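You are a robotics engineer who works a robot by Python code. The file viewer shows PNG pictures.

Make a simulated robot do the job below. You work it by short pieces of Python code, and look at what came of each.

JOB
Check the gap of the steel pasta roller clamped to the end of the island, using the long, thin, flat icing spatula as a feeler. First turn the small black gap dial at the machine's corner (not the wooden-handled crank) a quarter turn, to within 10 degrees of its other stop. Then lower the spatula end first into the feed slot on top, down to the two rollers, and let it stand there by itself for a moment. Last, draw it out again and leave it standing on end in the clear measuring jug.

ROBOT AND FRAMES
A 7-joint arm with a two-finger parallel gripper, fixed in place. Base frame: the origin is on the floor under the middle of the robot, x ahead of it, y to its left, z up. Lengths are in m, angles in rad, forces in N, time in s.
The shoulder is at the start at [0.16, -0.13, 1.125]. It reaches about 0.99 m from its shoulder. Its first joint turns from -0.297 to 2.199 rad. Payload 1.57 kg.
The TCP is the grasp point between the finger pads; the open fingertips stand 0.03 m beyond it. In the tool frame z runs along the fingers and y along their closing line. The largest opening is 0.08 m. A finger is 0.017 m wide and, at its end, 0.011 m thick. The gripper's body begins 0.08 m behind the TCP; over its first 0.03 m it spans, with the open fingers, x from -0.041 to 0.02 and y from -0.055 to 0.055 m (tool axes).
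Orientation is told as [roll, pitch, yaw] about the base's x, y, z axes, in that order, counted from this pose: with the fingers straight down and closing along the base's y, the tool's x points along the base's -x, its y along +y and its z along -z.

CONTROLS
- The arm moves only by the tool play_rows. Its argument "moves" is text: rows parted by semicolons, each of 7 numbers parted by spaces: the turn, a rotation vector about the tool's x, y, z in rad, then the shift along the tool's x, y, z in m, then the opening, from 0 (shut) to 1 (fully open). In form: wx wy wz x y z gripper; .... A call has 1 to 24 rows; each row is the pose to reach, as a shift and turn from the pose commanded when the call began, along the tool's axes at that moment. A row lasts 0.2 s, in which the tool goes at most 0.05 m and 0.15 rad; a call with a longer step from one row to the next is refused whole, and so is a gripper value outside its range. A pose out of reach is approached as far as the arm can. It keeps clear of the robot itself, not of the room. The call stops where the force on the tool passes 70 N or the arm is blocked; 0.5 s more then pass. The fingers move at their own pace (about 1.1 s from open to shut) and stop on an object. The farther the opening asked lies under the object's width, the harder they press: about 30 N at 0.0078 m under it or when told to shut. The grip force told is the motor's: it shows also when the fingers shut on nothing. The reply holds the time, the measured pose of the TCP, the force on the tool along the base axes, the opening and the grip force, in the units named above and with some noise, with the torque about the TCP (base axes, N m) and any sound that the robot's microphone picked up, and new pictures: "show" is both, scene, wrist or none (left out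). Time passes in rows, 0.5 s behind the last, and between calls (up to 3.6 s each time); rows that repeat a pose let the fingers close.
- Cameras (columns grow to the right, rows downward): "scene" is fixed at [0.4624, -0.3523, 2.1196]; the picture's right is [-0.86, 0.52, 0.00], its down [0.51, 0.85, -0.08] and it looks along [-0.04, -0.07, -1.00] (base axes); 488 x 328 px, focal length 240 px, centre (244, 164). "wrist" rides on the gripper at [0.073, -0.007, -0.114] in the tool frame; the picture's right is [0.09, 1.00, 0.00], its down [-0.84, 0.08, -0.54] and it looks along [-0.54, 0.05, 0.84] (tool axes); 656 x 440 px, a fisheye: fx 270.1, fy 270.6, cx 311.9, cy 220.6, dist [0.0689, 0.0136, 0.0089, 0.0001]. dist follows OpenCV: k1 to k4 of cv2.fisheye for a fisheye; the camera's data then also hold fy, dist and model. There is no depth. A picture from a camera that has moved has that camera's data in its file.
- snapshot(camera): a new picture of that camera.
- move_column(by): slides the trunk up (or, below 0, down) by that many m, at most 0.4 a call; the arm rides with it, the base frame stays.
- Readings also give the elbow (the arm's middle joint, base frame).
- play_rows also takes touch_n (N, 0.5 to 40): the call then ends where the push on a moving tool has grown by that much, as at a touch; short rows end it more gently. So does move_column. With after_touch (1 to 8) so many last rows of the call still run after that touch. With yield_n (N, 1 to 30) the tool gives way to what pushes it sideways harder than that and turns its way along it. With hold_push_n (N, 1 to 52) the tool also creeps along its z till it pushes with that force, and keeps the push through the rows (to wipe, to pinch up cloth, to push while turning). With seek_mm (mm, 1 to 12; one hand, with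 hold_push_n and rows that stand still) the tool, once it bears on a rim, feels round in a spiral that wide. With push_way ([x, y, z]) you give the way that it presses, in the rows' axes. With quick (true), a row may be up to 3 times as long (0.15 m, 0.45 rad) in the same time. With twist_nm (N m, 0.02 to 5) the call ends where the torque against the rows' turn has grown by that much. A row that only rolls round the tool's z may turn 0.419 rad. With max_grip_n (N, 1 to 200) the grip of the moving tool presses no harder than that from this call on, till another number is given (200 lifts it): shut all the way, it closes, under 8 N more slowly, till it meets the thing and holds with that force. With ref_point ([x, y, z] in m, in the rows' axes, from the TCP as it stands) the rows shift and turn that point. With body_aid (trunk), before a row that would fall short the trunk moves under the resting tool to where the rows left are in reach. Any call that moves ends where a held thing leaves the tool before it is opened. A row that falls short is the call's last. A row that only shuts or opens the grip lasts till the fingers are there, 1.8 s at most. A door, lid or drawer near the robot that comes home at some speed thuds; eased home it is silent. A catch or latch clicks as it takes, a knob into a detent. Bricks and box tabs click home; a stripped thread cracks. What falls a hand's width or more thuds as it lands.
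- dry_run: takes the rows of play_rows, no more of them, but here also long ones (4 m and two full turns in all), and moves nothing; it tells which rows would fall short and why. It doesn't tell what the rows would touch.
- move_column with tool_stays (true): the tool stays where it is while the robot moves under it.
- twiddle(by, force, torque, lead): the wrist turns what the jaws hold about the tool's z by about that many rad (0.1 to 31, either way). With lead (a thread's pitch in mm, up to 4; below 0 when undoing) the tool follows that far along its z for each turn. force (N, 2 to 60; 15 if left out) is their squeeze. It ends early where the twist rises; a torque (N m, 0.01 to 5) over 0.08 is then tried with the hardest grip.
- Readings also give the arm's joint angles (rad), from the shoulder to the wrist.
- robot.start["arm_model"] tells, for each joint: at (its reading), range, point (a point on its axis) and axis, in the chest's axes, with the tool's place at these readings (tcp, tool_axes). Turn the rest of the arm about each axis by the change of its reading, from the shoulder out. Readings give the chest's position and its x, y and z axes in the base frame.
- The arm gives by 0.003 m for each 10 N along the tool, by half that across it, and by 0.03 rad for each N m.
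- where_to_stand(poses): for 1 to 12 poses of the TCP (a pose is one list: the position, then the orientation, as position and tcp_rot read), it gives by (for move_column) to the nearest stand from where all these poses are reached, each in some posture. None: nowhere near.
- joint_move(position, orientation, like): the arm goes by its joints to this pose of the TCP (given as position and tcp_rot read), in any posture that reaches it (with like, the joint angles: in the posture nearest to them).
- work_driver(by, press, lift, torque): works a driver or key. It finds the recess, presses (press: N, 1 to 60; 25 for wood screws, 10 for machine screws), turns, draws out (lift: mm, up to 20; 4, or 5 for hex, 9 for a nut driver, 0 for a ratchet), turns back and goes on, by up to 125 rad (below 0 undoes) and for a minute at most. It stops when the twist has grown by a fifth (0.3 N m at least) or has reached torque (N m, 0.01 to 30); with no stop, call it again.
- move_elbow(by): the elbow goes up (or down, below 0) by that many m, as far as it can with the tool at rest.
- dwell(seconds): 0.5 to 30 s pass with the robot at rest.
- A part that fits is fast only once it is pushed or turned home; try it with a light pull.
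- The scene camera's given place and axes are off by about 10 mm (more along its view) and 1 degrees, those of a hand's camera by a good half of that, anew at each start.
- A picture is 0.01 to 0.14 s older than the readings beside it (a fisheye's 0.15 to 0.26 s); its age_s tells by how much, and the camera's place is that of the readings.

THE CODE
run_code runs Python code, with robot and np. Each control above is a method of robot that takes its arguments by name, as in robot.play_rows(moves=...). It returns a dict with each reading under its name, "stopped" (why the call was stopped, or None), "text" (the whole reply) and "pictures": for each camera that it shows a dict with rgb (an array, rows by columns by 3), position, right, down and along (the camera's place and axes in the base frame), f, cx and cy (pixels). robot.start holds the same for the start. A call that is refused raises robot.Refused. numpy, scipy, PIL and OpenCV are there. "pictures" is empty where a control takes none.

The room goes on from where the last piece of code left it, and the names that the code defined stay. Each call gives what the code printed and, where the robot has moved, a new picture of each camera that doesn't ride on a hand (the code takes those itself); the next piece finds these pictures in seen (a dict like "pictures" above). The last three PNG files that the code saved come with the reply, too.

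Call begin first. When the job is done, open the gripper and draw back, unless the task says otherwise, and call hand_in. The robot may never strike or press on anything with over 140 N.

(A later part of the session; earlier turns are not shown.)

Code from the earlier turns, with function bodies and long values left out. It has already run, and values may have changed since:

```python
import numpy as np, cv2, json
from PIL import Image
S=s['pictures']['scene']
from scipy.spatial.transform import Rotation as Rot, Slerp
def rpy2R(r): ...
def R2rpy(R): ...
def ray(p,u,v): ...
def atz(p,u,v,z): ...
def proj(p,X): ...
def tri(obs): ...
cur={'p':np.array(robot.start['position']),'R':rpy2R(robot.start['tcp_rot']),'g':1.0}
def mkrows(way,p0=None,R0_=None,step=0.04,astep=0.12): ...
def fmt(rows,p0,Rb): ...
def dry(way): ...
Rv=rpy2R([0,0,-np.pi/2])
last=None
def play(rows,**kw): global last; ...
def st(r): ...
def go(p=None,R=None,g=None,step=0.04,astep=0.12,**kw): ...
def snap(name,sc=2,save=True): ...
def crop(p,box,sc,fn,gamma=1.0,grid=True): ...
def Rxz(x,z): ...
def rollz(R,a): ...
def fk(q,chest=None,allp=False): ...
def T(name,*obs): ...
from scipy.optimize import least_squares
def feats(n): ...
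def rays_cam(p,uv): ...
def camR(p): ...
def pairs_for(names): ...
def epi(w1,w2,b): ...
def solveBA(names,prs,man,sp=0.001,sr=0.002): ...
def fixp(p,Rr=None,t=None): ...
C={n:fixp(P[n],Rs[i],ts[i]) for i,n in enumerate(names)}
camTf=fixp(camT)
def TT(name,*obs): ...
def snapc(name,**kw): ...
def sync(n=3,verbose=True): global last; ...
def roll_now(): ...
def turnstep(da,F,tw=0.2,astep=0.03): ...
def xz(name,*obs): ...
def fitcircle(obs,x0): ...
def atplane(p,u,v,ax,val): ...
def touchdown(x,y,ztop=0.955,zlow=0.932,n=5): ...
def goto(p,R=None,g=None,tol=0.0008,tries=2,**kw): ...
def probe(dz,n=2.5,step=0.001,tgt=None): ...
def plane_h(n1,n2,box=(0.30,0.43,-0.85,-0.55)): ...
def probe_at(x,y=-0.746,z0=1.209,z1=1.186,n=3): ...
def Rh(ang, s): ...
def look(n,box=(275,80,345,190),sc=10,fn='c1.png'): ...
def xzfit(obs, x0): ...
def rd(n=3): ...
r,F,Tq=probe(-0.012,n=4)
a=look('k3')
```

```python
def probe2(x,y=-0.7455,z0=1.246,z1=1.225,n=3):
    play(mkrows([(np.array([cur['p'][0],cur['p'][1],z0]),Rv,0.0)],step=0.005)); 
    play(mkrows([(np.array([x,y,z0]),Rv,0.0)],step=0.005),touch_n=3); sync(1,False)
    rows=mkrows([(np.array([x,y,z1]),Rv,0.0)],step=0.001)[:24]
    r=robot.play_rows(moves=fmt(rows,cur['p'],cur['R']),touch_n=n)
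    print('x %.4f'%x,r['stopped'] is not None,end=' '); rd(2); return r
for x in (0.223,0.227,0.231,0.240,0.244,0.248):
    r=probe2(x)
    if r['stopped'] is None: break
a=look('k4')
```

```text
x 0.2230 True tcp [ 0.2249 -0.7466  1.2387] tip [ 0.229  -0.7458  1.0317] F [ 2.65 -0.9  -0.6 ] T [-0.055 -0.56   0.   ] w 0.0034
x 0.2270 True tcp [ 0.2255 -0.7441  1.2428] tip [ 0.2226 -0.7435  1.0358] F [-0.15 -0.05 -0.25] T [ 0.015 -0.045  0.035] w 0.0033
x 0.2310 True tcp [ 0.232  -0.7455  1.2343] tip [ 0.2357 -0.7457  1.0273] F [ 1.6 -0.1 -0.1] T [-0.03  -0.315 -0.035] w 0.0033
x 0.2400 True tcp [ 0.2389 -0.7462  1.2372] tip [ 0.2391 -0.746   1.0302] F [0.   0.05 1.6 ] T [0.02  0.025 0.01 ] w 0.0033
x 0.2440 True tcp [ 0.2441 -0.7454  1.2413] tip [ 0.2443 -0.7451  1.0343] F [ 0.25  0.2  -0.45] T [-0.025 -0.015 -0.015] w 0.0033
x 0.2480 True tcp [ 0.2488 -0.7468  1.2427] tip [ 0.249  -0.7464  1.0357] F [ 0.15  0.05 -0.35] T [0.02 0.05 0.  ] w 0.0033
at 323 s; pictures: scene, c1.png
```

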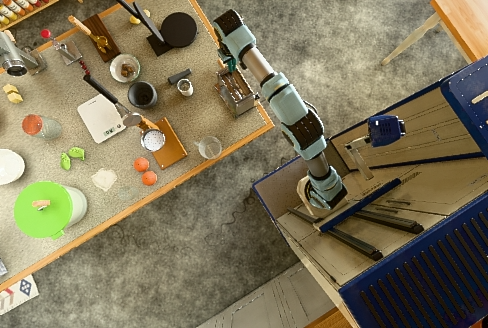

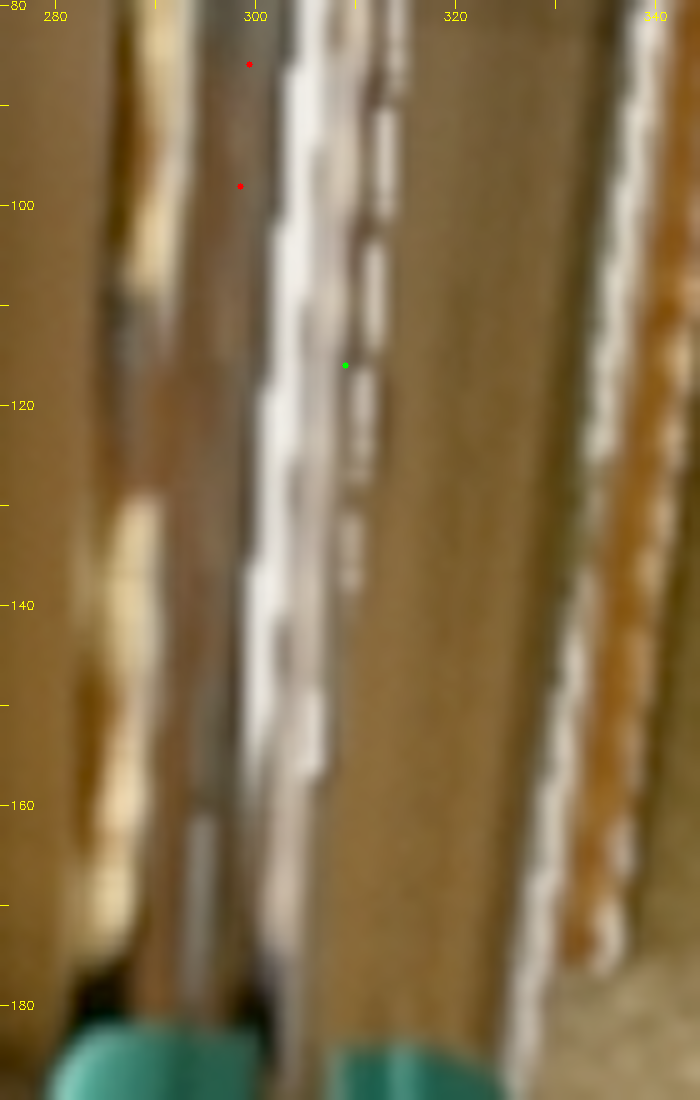

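```python
goto([0.2488,-0.7468,1.29],Rv,step=0.01)
goto([0.30,-0.76,1.29],Rv,step=0.02); sync(2)
p=snapc('l0')
Xc=TT('crank end',('b1',511,217),('d6',534,212),('a3',299,233))
Xc0=TT('crank root',('b1',472,212),('d6',494,208),('b2',504,209))
a=crop(p,(200,100,320,260),7,'c1.png',0.8)
for X in (Xc,Xc0):
    u,v=proj(p,X); print(u,v); cv2.circle(a,(int((u-200+.5)*7),int((v-100+.5)*7)),4,(255,0,0),-1)
Image.fromarray(a).save('c1.png')
s=robot.snapshot(camera='scene')['pictures']['scene']
Image.fromarray(np.hstack([crop(S,(200,45,270,125),9,'tmp.png'),crop(s,(200,45,270,125),9,'tmp.png')])).save('c2.png')
```

```text
at [ 0.2481 -0.7454  1.2899] F [0.0, -1.3, 0.1] T [0.01, 0.01, 0.04] w 0.0033 gf 29.4 rpy [-0.002, 0.002, -1.569] None
at [ 0.2999 -0.7588  1.289 ] F [0.7, 0.0, -1.0] T [-0.02, -0.03, 0.0] w 0.0033 gf 30.2 rpy [0.006, -0.004, -1.567] None
sync [ 0.2998 -0.7588  1.289 ] F [ 0.7   0.   -0.35] T [0.015 0.    0.   ] w 0.0033 gf 30.1
crank end [ 0.2188 -0.9518  0.9348] [[0.3, -1.6], [-2.6, 1.7], [-1.1, 1.3]]
crank root [ 0.1943 -0.8644  0.9467] [[0.1, -0.5], [-0.5, 1.0], [0.5, -0.5]]
257.93053487548065 204.1805797613361
243.4023025728737 164.29973462288342
at 327 s; pictures: scene, c1.png, tmp.png, c2.png
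```

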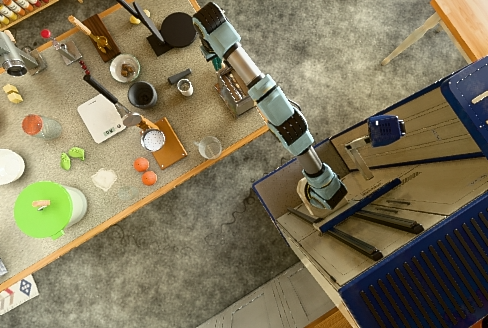

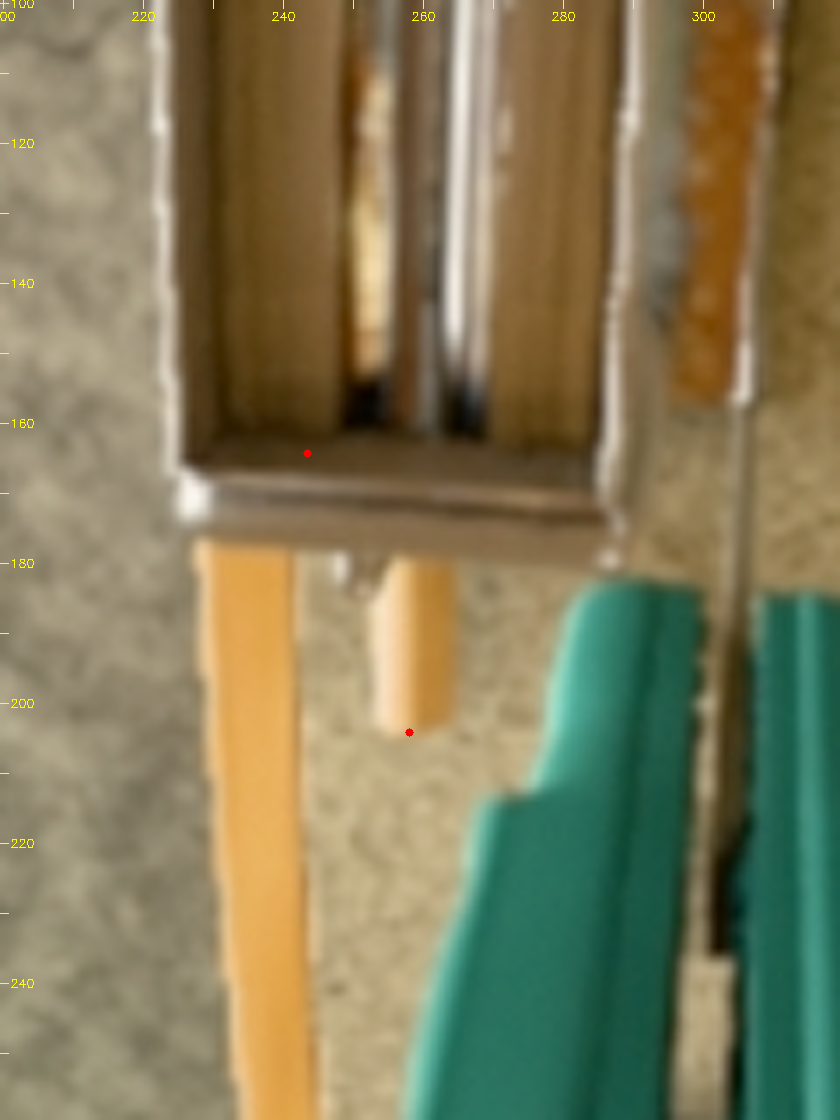

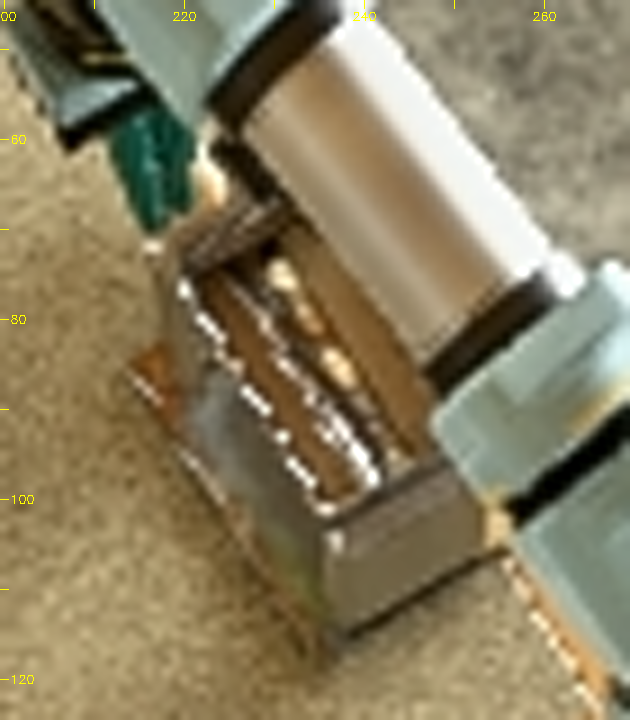

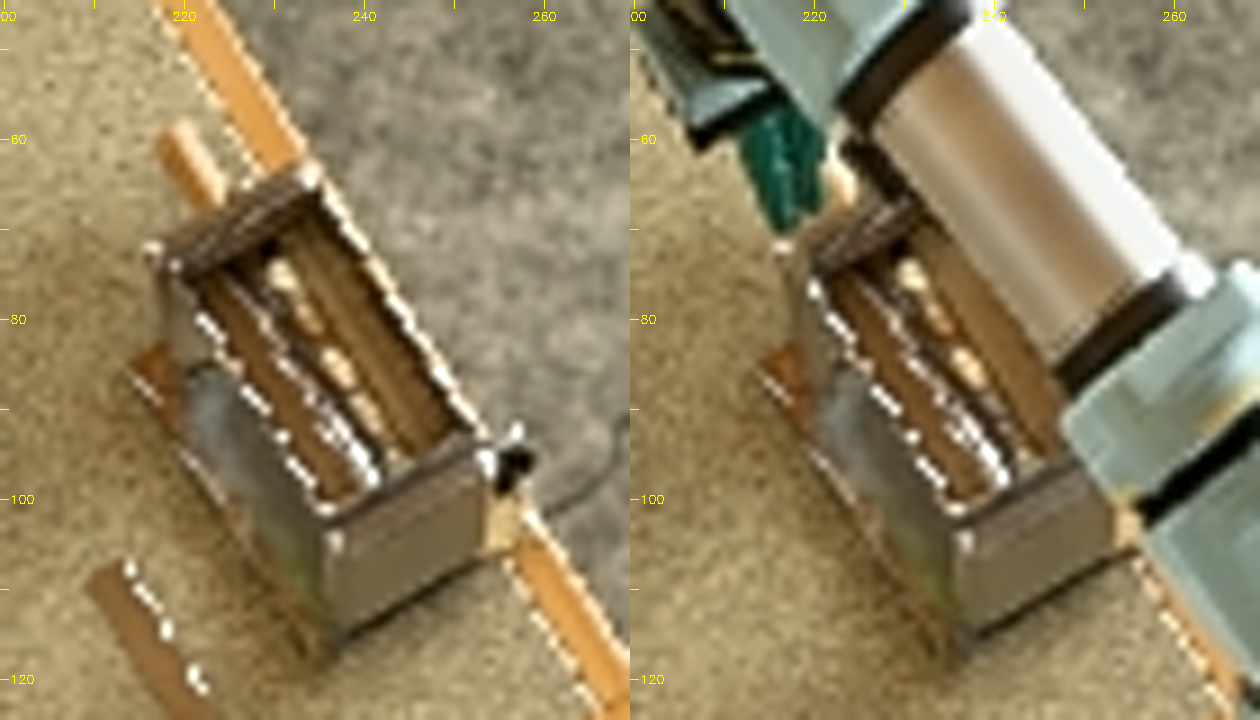

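```python
goto([0.236,-0.7455,1.275],Rv,step=0.02)
goto([0.236,-0.7455,1.245],Rv,step=0.005,touch_n=3); rd(2)
r,F,Tq=probe(0,n=3,tgt=[0.236,-0.7455,1.226]); F,Tq=rd(3)
print(cur['R'].round(4))
a=look('m0',box=(270,90,340,250),sc=7)
```

```text
at [ 0.2377 -0.7448  1.278 ] F [-0.2, -0.3, -0.6] T [0.01, 0.01, 0.0] w 0.0033 gf 30.2 rpy [-0.005, -0.006, -1.57] None
at [ 0.2347 -0.7479  1.2436] F [0.2, 0.4, -0.4] T [0.0, 0.02, -0.01] w 0.0033 gf 30.1 rpy [-0.003, 0.001, -1.575] None
tcp [ 0.2348 -0.7479  1.2437] tip [ 0.2346 -0.7477  1.0366] F [-0.65 -0.15  0.45] T [ 0.015 -0.015 -0.025] w 0.0033
stop: stopped in row 12: the force on the tool changed by as much as was asked; the commanded pose now lies on the row's line, as far along as the tool got [0.2352, -0.7463, 1.2347] [0.6, 0.1, 0.5] [-0.01, -0.09, 0.02]
sync [ 0.2358 -0.7455  1.2345] F [-0.33  0.27 -0.17] T [-0.02   0.007  0.   ] w 0.0033 gf 29.7
tcp [ 0.2358 -0.7455  1.2344] tip [ 0.2354 -0.7459  1.0274] F [0.03 0.13 0.2 ] T [ 0.003 -0.003  0.003] w 0.0033
[[ 0.0022  1.     -0.0037]
 [ 1.     -0.0022 -0.002 ]
 [-0.002  -0.0037 -1.    ]]
at 338 s; pictures: scene, c1.png
```

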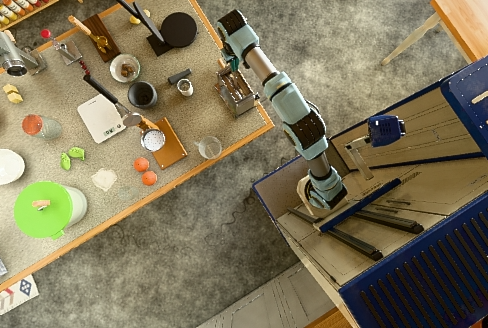

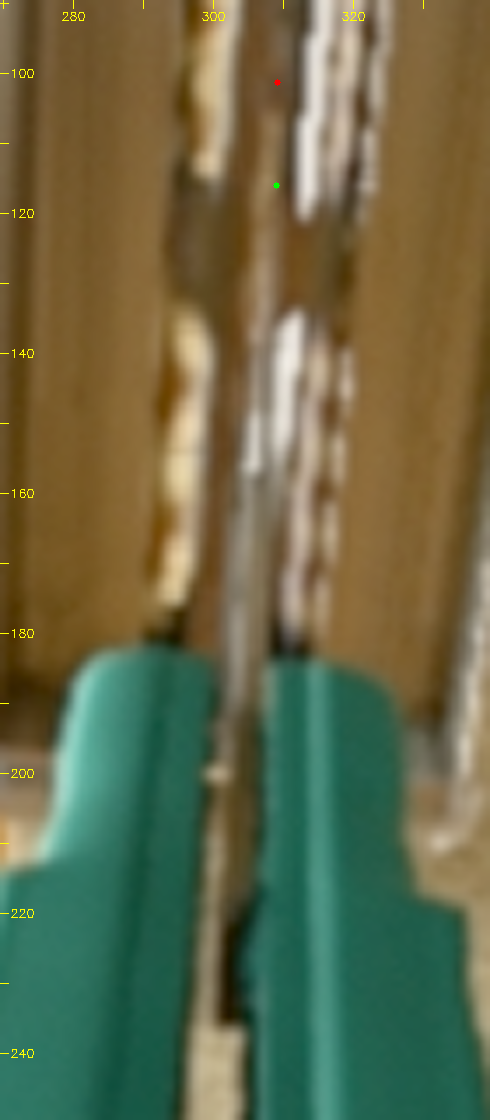

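```python
for i in range(3):
    play([(cur['p']+[0,0,-0.0005],cur['R'],0.0)],touch_n=5); F,Tq=rd(2)
    if F[2]>2.0: break
r=play([(cur['p'],cur['R'],0.15)]); st(r); print(r['text'].split('\n')[-1])
a=look('m1',box=(270,90,340,250),sc=6)
rd(4)
b=look('m2',box=(270,90,340,250),sc=6)
Image.fromarray(np.hstack([a,b])).save('c1.png')
```

```text
tcp [ 0.2353 -0.7456  1.2343] tip [ 0.2355 -0.7456  1.0273] F [ 0.35 -0.35  2.05] T [ 0.   -0.06  0.  ] w 0.0033
t 340.0 p [0.2351, -0.747, 1.2329] rpy [0.0, 0.001, -1.572] F [-0.6, -0.1, 0.1] T [-0.02, 0.0, 0.0] w 0.0122 gf 0.0 q [1.356, 0.614, -0.185, 0.995, 0.105, 1.543, 0.063] el [0.2098, -0.3882, 1.4315] stop None {}
chest axes: [[1.0, 0.0, -0.0003], [0.0, 1.0, 0.0006], [0.0003, -0.0006, 1.0]]
tcp [ 0.2352 -0.747   1.2331] tip [ 0.2352 -0.7468  1.0261] F [-0.32  0.35  0.05] T [-0.02  -0.002  0.   ] w 0.0122
at 342 s; pictures: scene, c1.png
```

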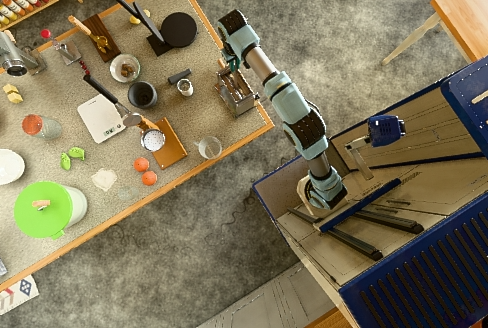

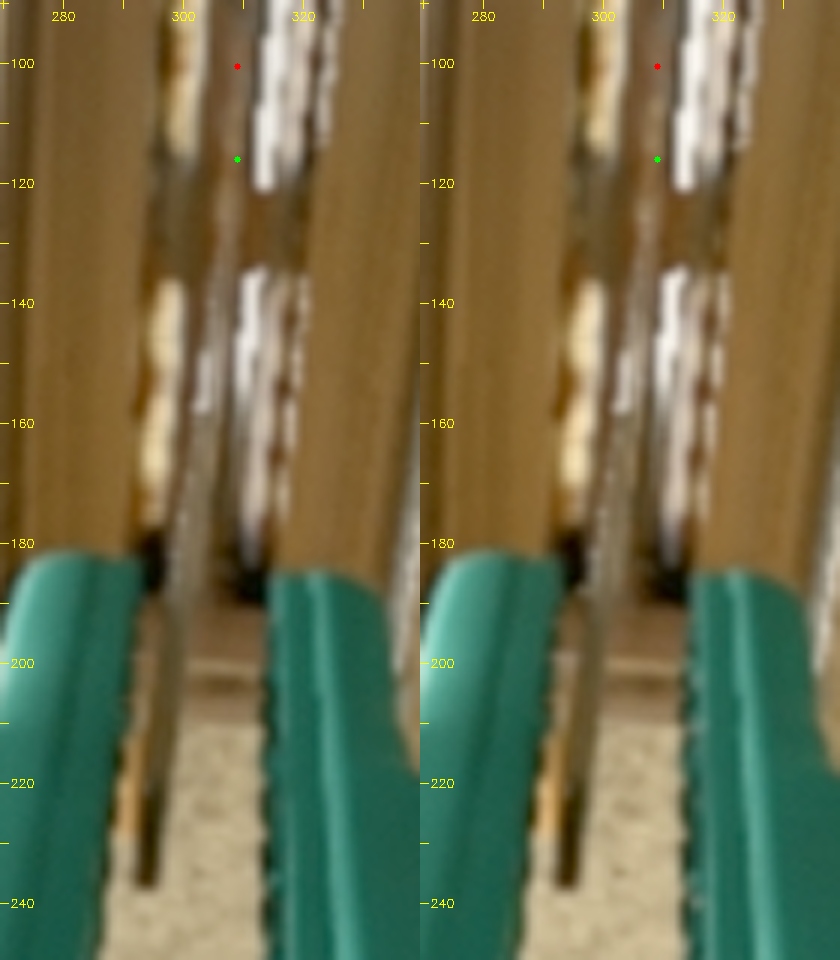

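```python
ims=[]
for i,g in enumerate((0.3,0.5)):
    r=play([(cur['p'],cur['R'],g)]); rd(3)
    ims.append(look('m%d'%(3+i),box=(230,90,350,260),sc=6))
Image.fromarray(np.hstack(ims)).save('c1.png')
```

```text
tcp [ 0.2354 -0.7466  1.234 ] tip [ 0.2354 -0.7464  1.027 ] F [-0.07  0.3  -0.3 ] T [-0.013  0.003  0.003] w 0.0243
tcp [ 0.2359 -0.7474  1.2327] tip [ 0.2359 -0.7472  1.0257] F [ 0.33 -0.13  0.2 ] T [-0.01   0.003 -0.01 ] w 0.0405
at 346 s; pictures: scene, c1.png
```

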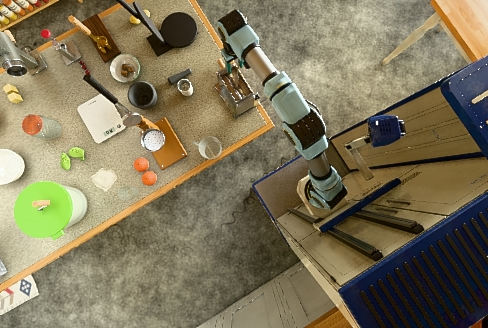

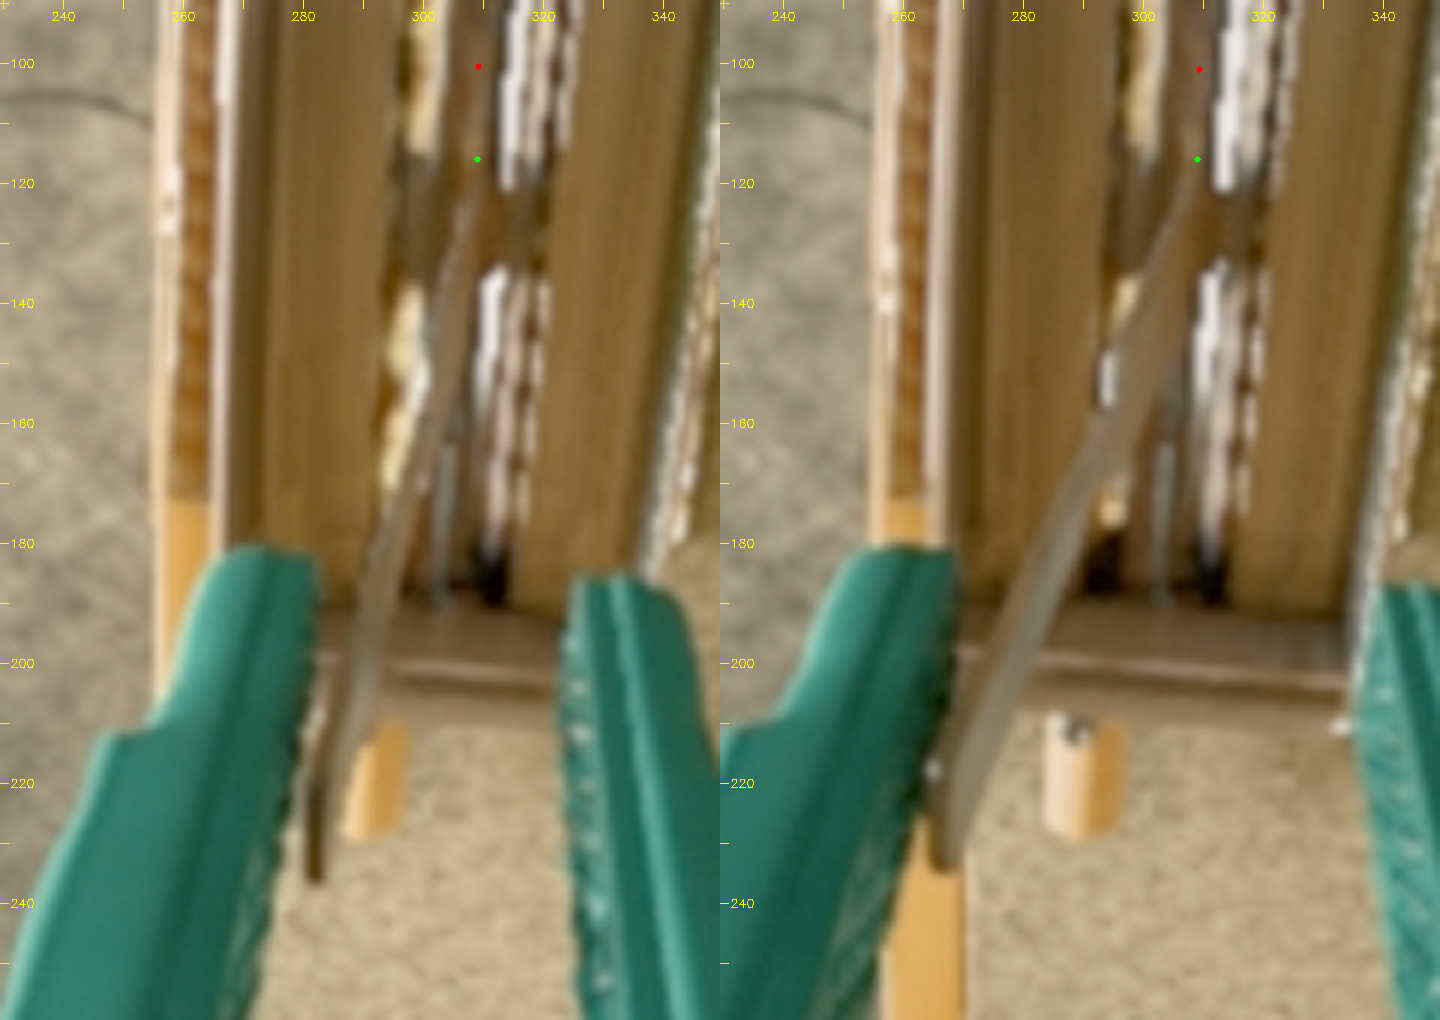

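```python
ims=[]
for i,g in enumerate((0.75,1.0)):
    g0=cur['g']
    r=play([(cur['p'],cur['R'],gg) for gg in np.linspace(g0,g,5)[1:]]); rd(3)
    ims.append(look('m%d'%(5+i),box=(200,90,340,260),sc=5))
Image.fromarray(np.hstack(ims)).save('c1.png')
```

```text
tcp [ 0.236  -0.7463  1.2346] tip [ 0.2359 -0.7453  1.0276] F [-0.33 -0.03 -0.37] T [-0.007 -0.007 -0.02 ] w 0.0602
tcp [ 0.2356 -0.7465  1.2344] tip [ 0.2362 -0.7456  1.0274] F [0.4  0.43 0.13] T [ 0.003  0.01  -0.007] w 0.08
at 352 s; pictures: scene, c1.png
```

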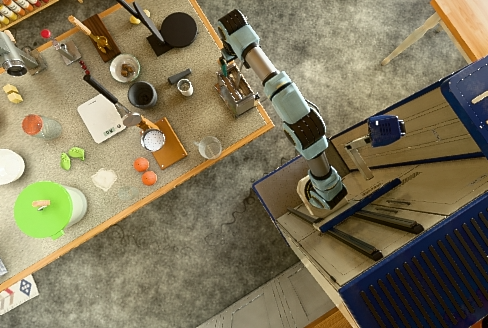

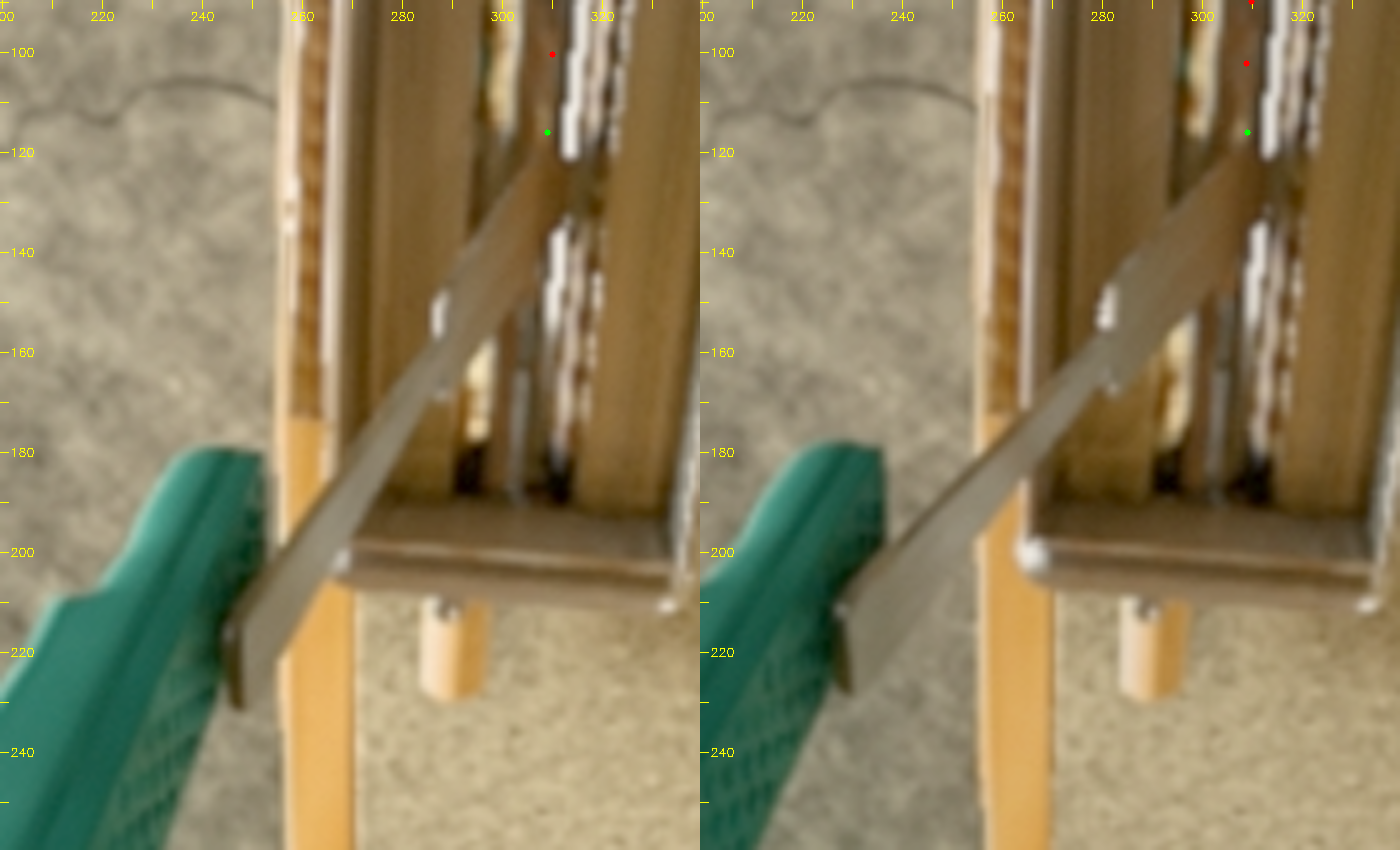

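```python
nip=np.array([0.2362,-0.7465,1.024])
def arc(al,rad=0.2105):
    Q=Rot.from_rotvec([0,-np.radians(al),0]).as_matrix()
    return nip+Q@np.array([0,0,rad]),Q@Rv
print(dry([(*arc(a),1) for a in (10,20,30,40,50)]))
al=0
def swing(to,g=None,rad=0.2105):
    global al
    n=max(1,int(np.ceil(abs(to-al)/0.8)))
    r=play([(*arc(a,rad),cur['g'] if g is None else g) for a in np.linspace(al,to,n+1)[1:]],touch_n=4); al=to
    print(to,end=' '); rd(2); return r
ims=[]
for a in (4,8,12):
    r=swing(a); ims.append(look('n%d'%a,box=(200,90,340,260),sc=4))
    if r['stopped']: break
Image.fromarray(np.hstack(ims)).save('c1.png')
```

```text
every row is in reach
4 tcp [ 0.2196 -0.7464  1.2328] tip [ 0.2343 -0.7464  1.0263] F [0.2 0.7 0.3] T [ 0.    -0.005  0.015] w 0.08
8 tcp [ 0.2078 -0.7471  1.2321] tip [ 0.2375 -0.7472  1.0272] F [0.05 0.15 0.65] T [-0.005  0.015  0.   ] w 0.08
12 tcp [ 0.192  -0.746   1.2304] tip [ 0.2347 -0.7454  1.0279] F [-0.6   0.15  0.5 ] T [0.005 0.02  0.   ] w 0.08
at 360 s; pictures: scene, c1.png
```

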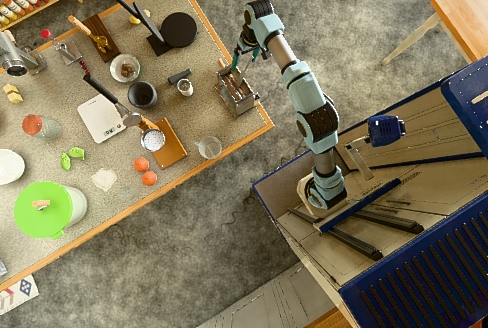

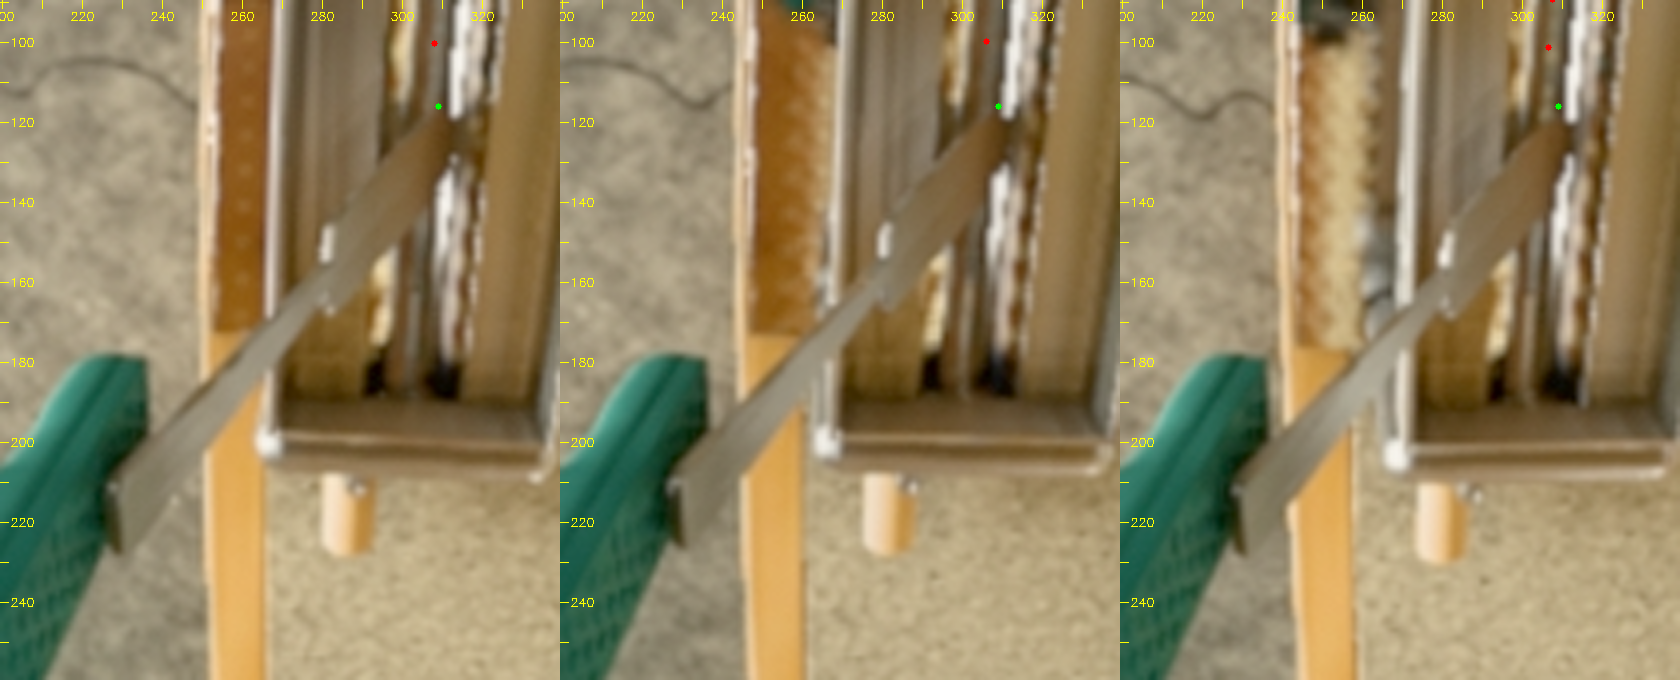

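```python
ims=[]
for a in (16,20,24):
    r=swing(a); ims.append(look('n%d'%a,box=(200,90,340,260),sc=4))
    if r['stopped']: break
Image.fromarray(np.hstack(ims)).save('c1.png')
```

```text
16 tcp [ 0.1797 -0.7451  1.2261] tip [ 0.2379 -0.7457  1.0274] F [0.15 0.15 0.75] T [0.03  0.005 0.   ] w 0.08
20 tcp [ 0.1649 -0.7471  1.2229] tip [ 0.2359 -0.7468  1.0284] F [ 0.7  -0.2  -0.85] T [ 0.005  0.005 -0.005] w 0.08
24 tcp [ 0.1502 -0.7471  1.2163] tip [ 0.2344 -0.7476  1.0272] F [ 0.3 -0.4 -0.6] T [0.01  0.015 0.01 ] w 0.08
at 367 s; pictures: scene, c1.png
```

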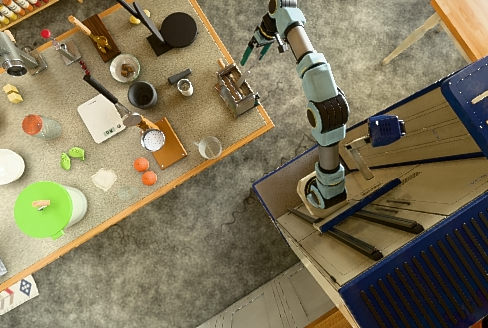

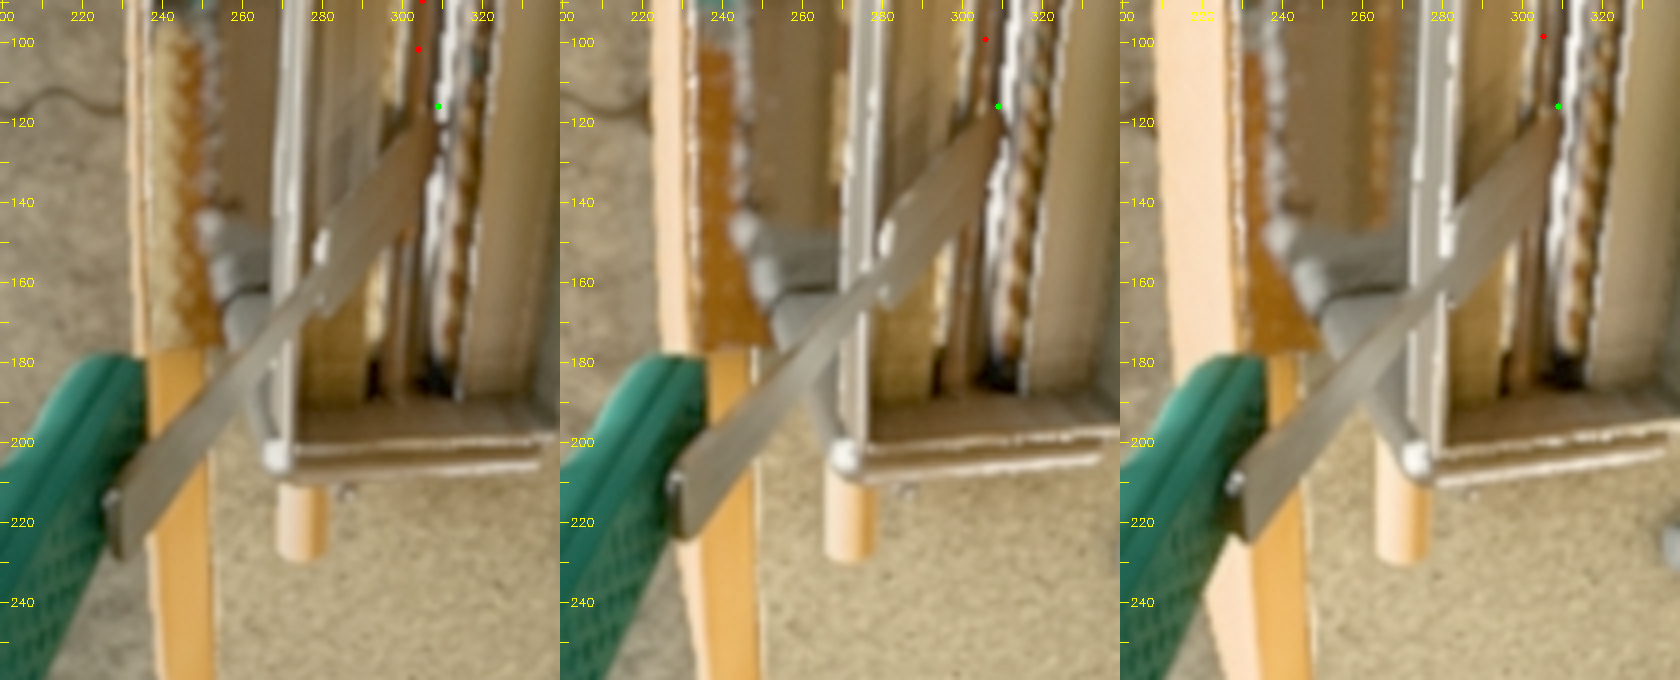

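```python
ims=[]
for a in (28,31,34):
    r=swing(a); ims.append(look('n%d'%a,box=(200,90,340,260),sc=4))
    if r['stopped']: break
Image.fromarray(np.hstack(ims)).save('c1.png')
```

```text
28 tcp [ 0.1382 -0.7477  1.2099] tip [ 0.236  -0.7469  1.0274] F [-0.15  0.15  0.55] T [-0.005  0.01  -0.005] w 0.08
31 tcp [ 0.1271 -0.7446  1.2032] tip [ 0.2339 -0.7449  1.0258] F [-0.05  0.25 -0.65] T [ 0.005 -0.01  -0.03 ] w 0.08
34 tcp [ 0.117  -0.7468  1.1982] tip [ 0.2328 -0.746   1.0266] F [ 0.2  -0.05  0.15] T [-0.005 -0.01  -0.015] w 0.08
at 374 s; pictures: scene, c1.png
```

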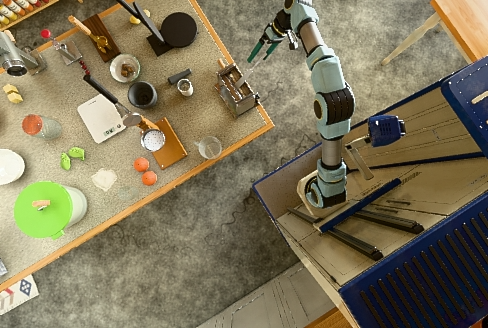

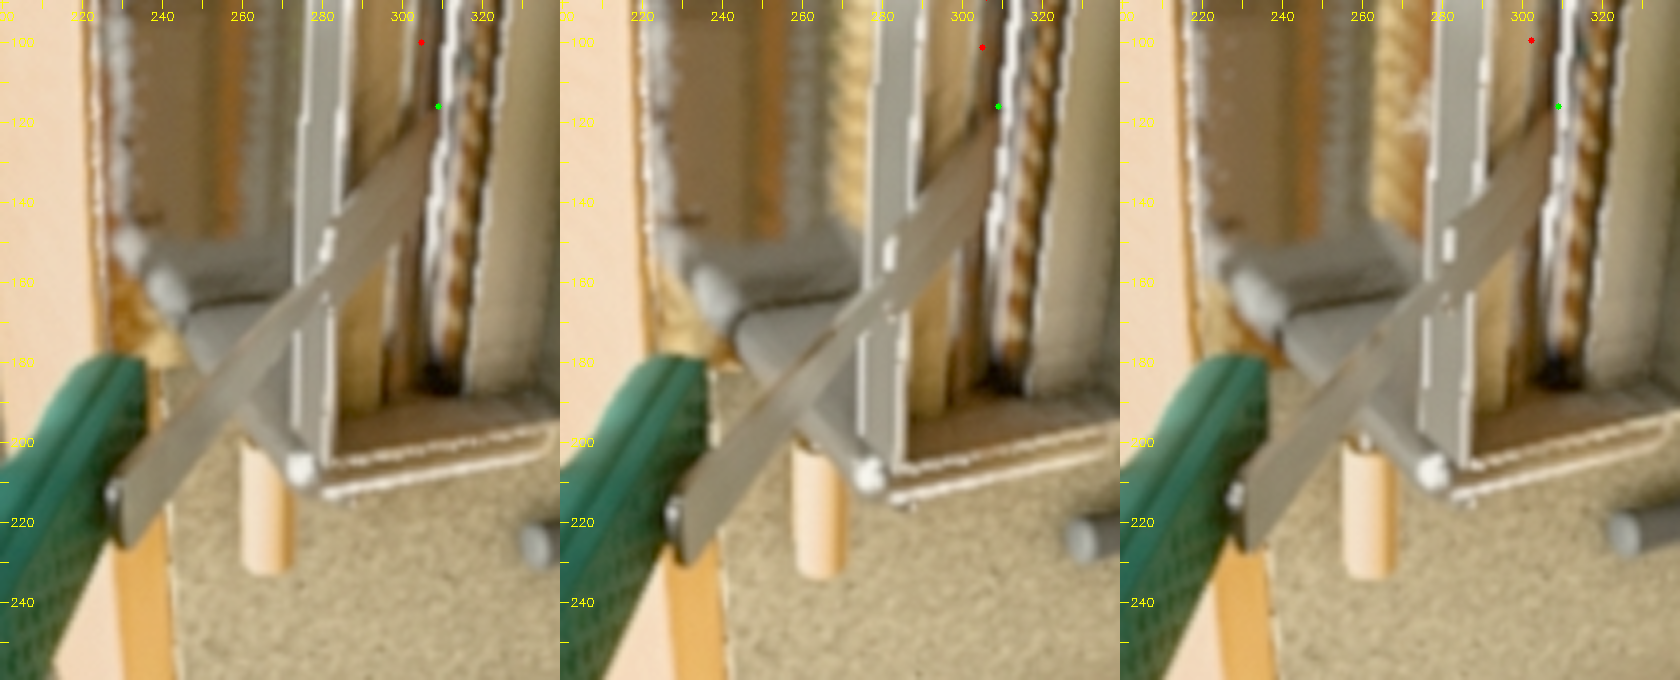

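```python
ims=[]
for a in (36.5,39,41.5):
    r=swing(a); ims.append(look('n%d'%a,box=(200,90,340,260),sc=4))
    if r['stopped']: break
Image.fromarray(np.hstack(ims)).save('c1.png')
```

```text
36.5 tcp [ 0.1122 -0.7467  1.1944] tip [ 0.236  -0.7481  1.0284] F [-0.2  0.3  0.2] T [0.015 0.005 0.045] w 0.08
39 tcp [ 0.1019 -0.7466  1.1873] tip [ 0.2329 -0.7463  1.027 ] F [0.05 0.5  0.4 ] T [-0.015 -0.02  -0.025] w 0.08
41.5 tcp [ 0.0974 -0.7459  1.1818] tip [ 0.2347 -0.7465  1.0268] F [0.25 0.25 0.05] T [0.005 0.    0.005] w 0.08
at 381 s; pictures: scene, c1.png
```

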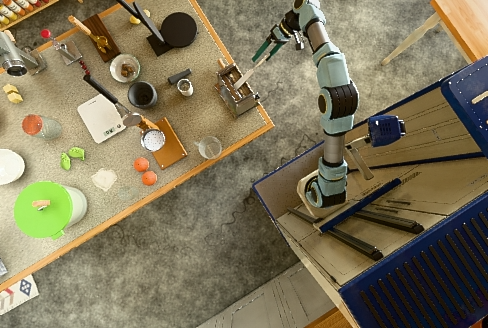

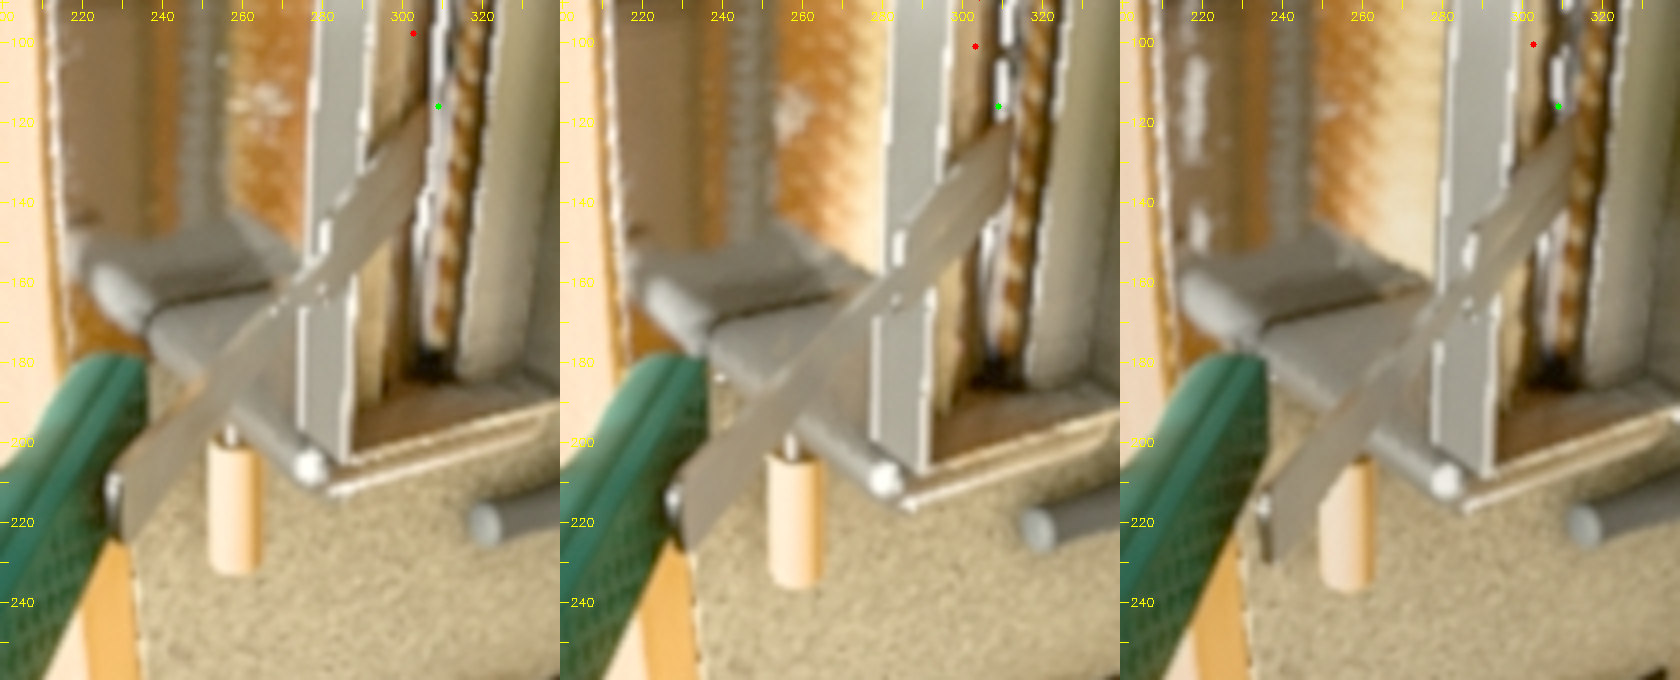

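```python
ims=[]
ims.append(look('o0',box=(200,90,340,260),sc=4))
robot.dwell(seconds=3); ims.append(look('o1',box=(200,90,340,260),sc=4))
r=swing(44); ims.append(look('o2',box=(200,90,340,260),sc=4))
Image.fromarray(np.hstack(ims)).save('c1.png')
```

```text
44 tcp [ 0.0901 -0.7459  1.1747] tip [ 0.234  -0.7452  1.0259] F [0.05 0.2  0.05] T [-0.01  -0.005 -0.01 ] w 0.08
at 386 s; pictures: scene, c1.png
```

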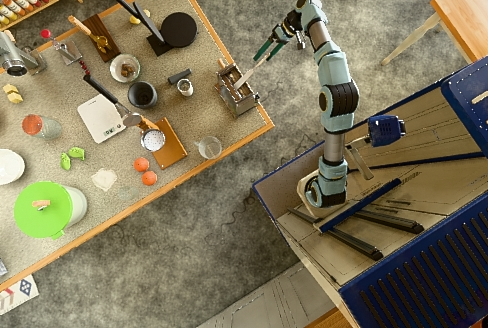

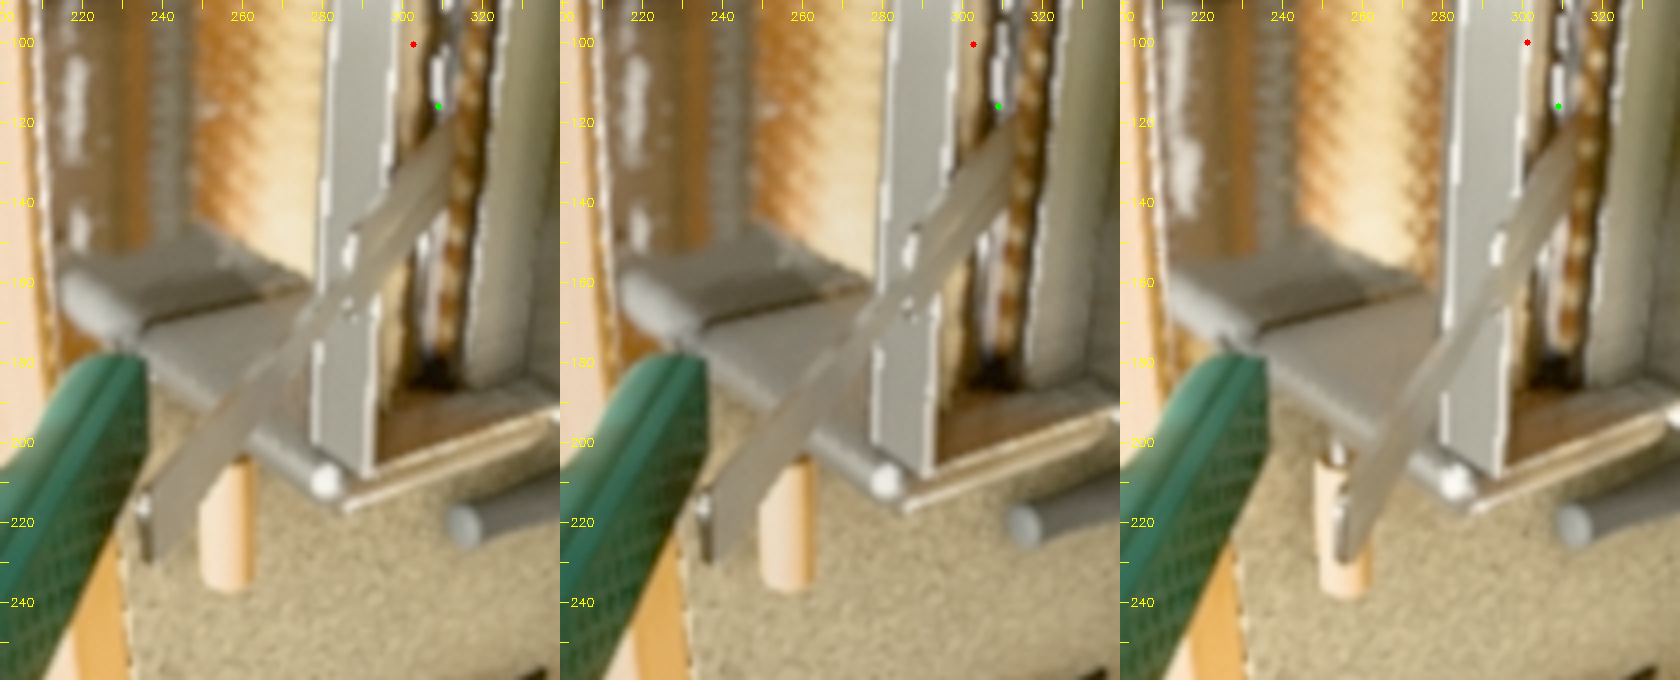

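```python
r=swing(50.5); a=look('o3',box=(230,90,370,260),sc=5)
p_,R_=arc(50.5,0.2105+0.085)
goto(p_,R_,1.0,step=0.008)
robot.dwell(seconds=4)
p=snapc('o4'); b=crop(p,(230,60,370,230),5,'c1.png',0.8)
Image.fromarray(np.hstack([a,b])).save('c1.png')
```

```text
50.5 tcp [ 0.0734 -0.7482  1.1588] tip [ 0.2333 -0.7484  1.0273] F [ 0.4  -0.5  -0.45] T [ 0.     0.005 -0.025] w 0.08
at [ 0.0095 -0.7456  1.2125] F [-0.8, 0.3, 0.0] T [0.0, -0.01, -0.01] w 0.08 gf 0.1 rpy [0.883, -0.002, -1.573] None
at 396 s; pictures: scene, o4.png, c1.png
```

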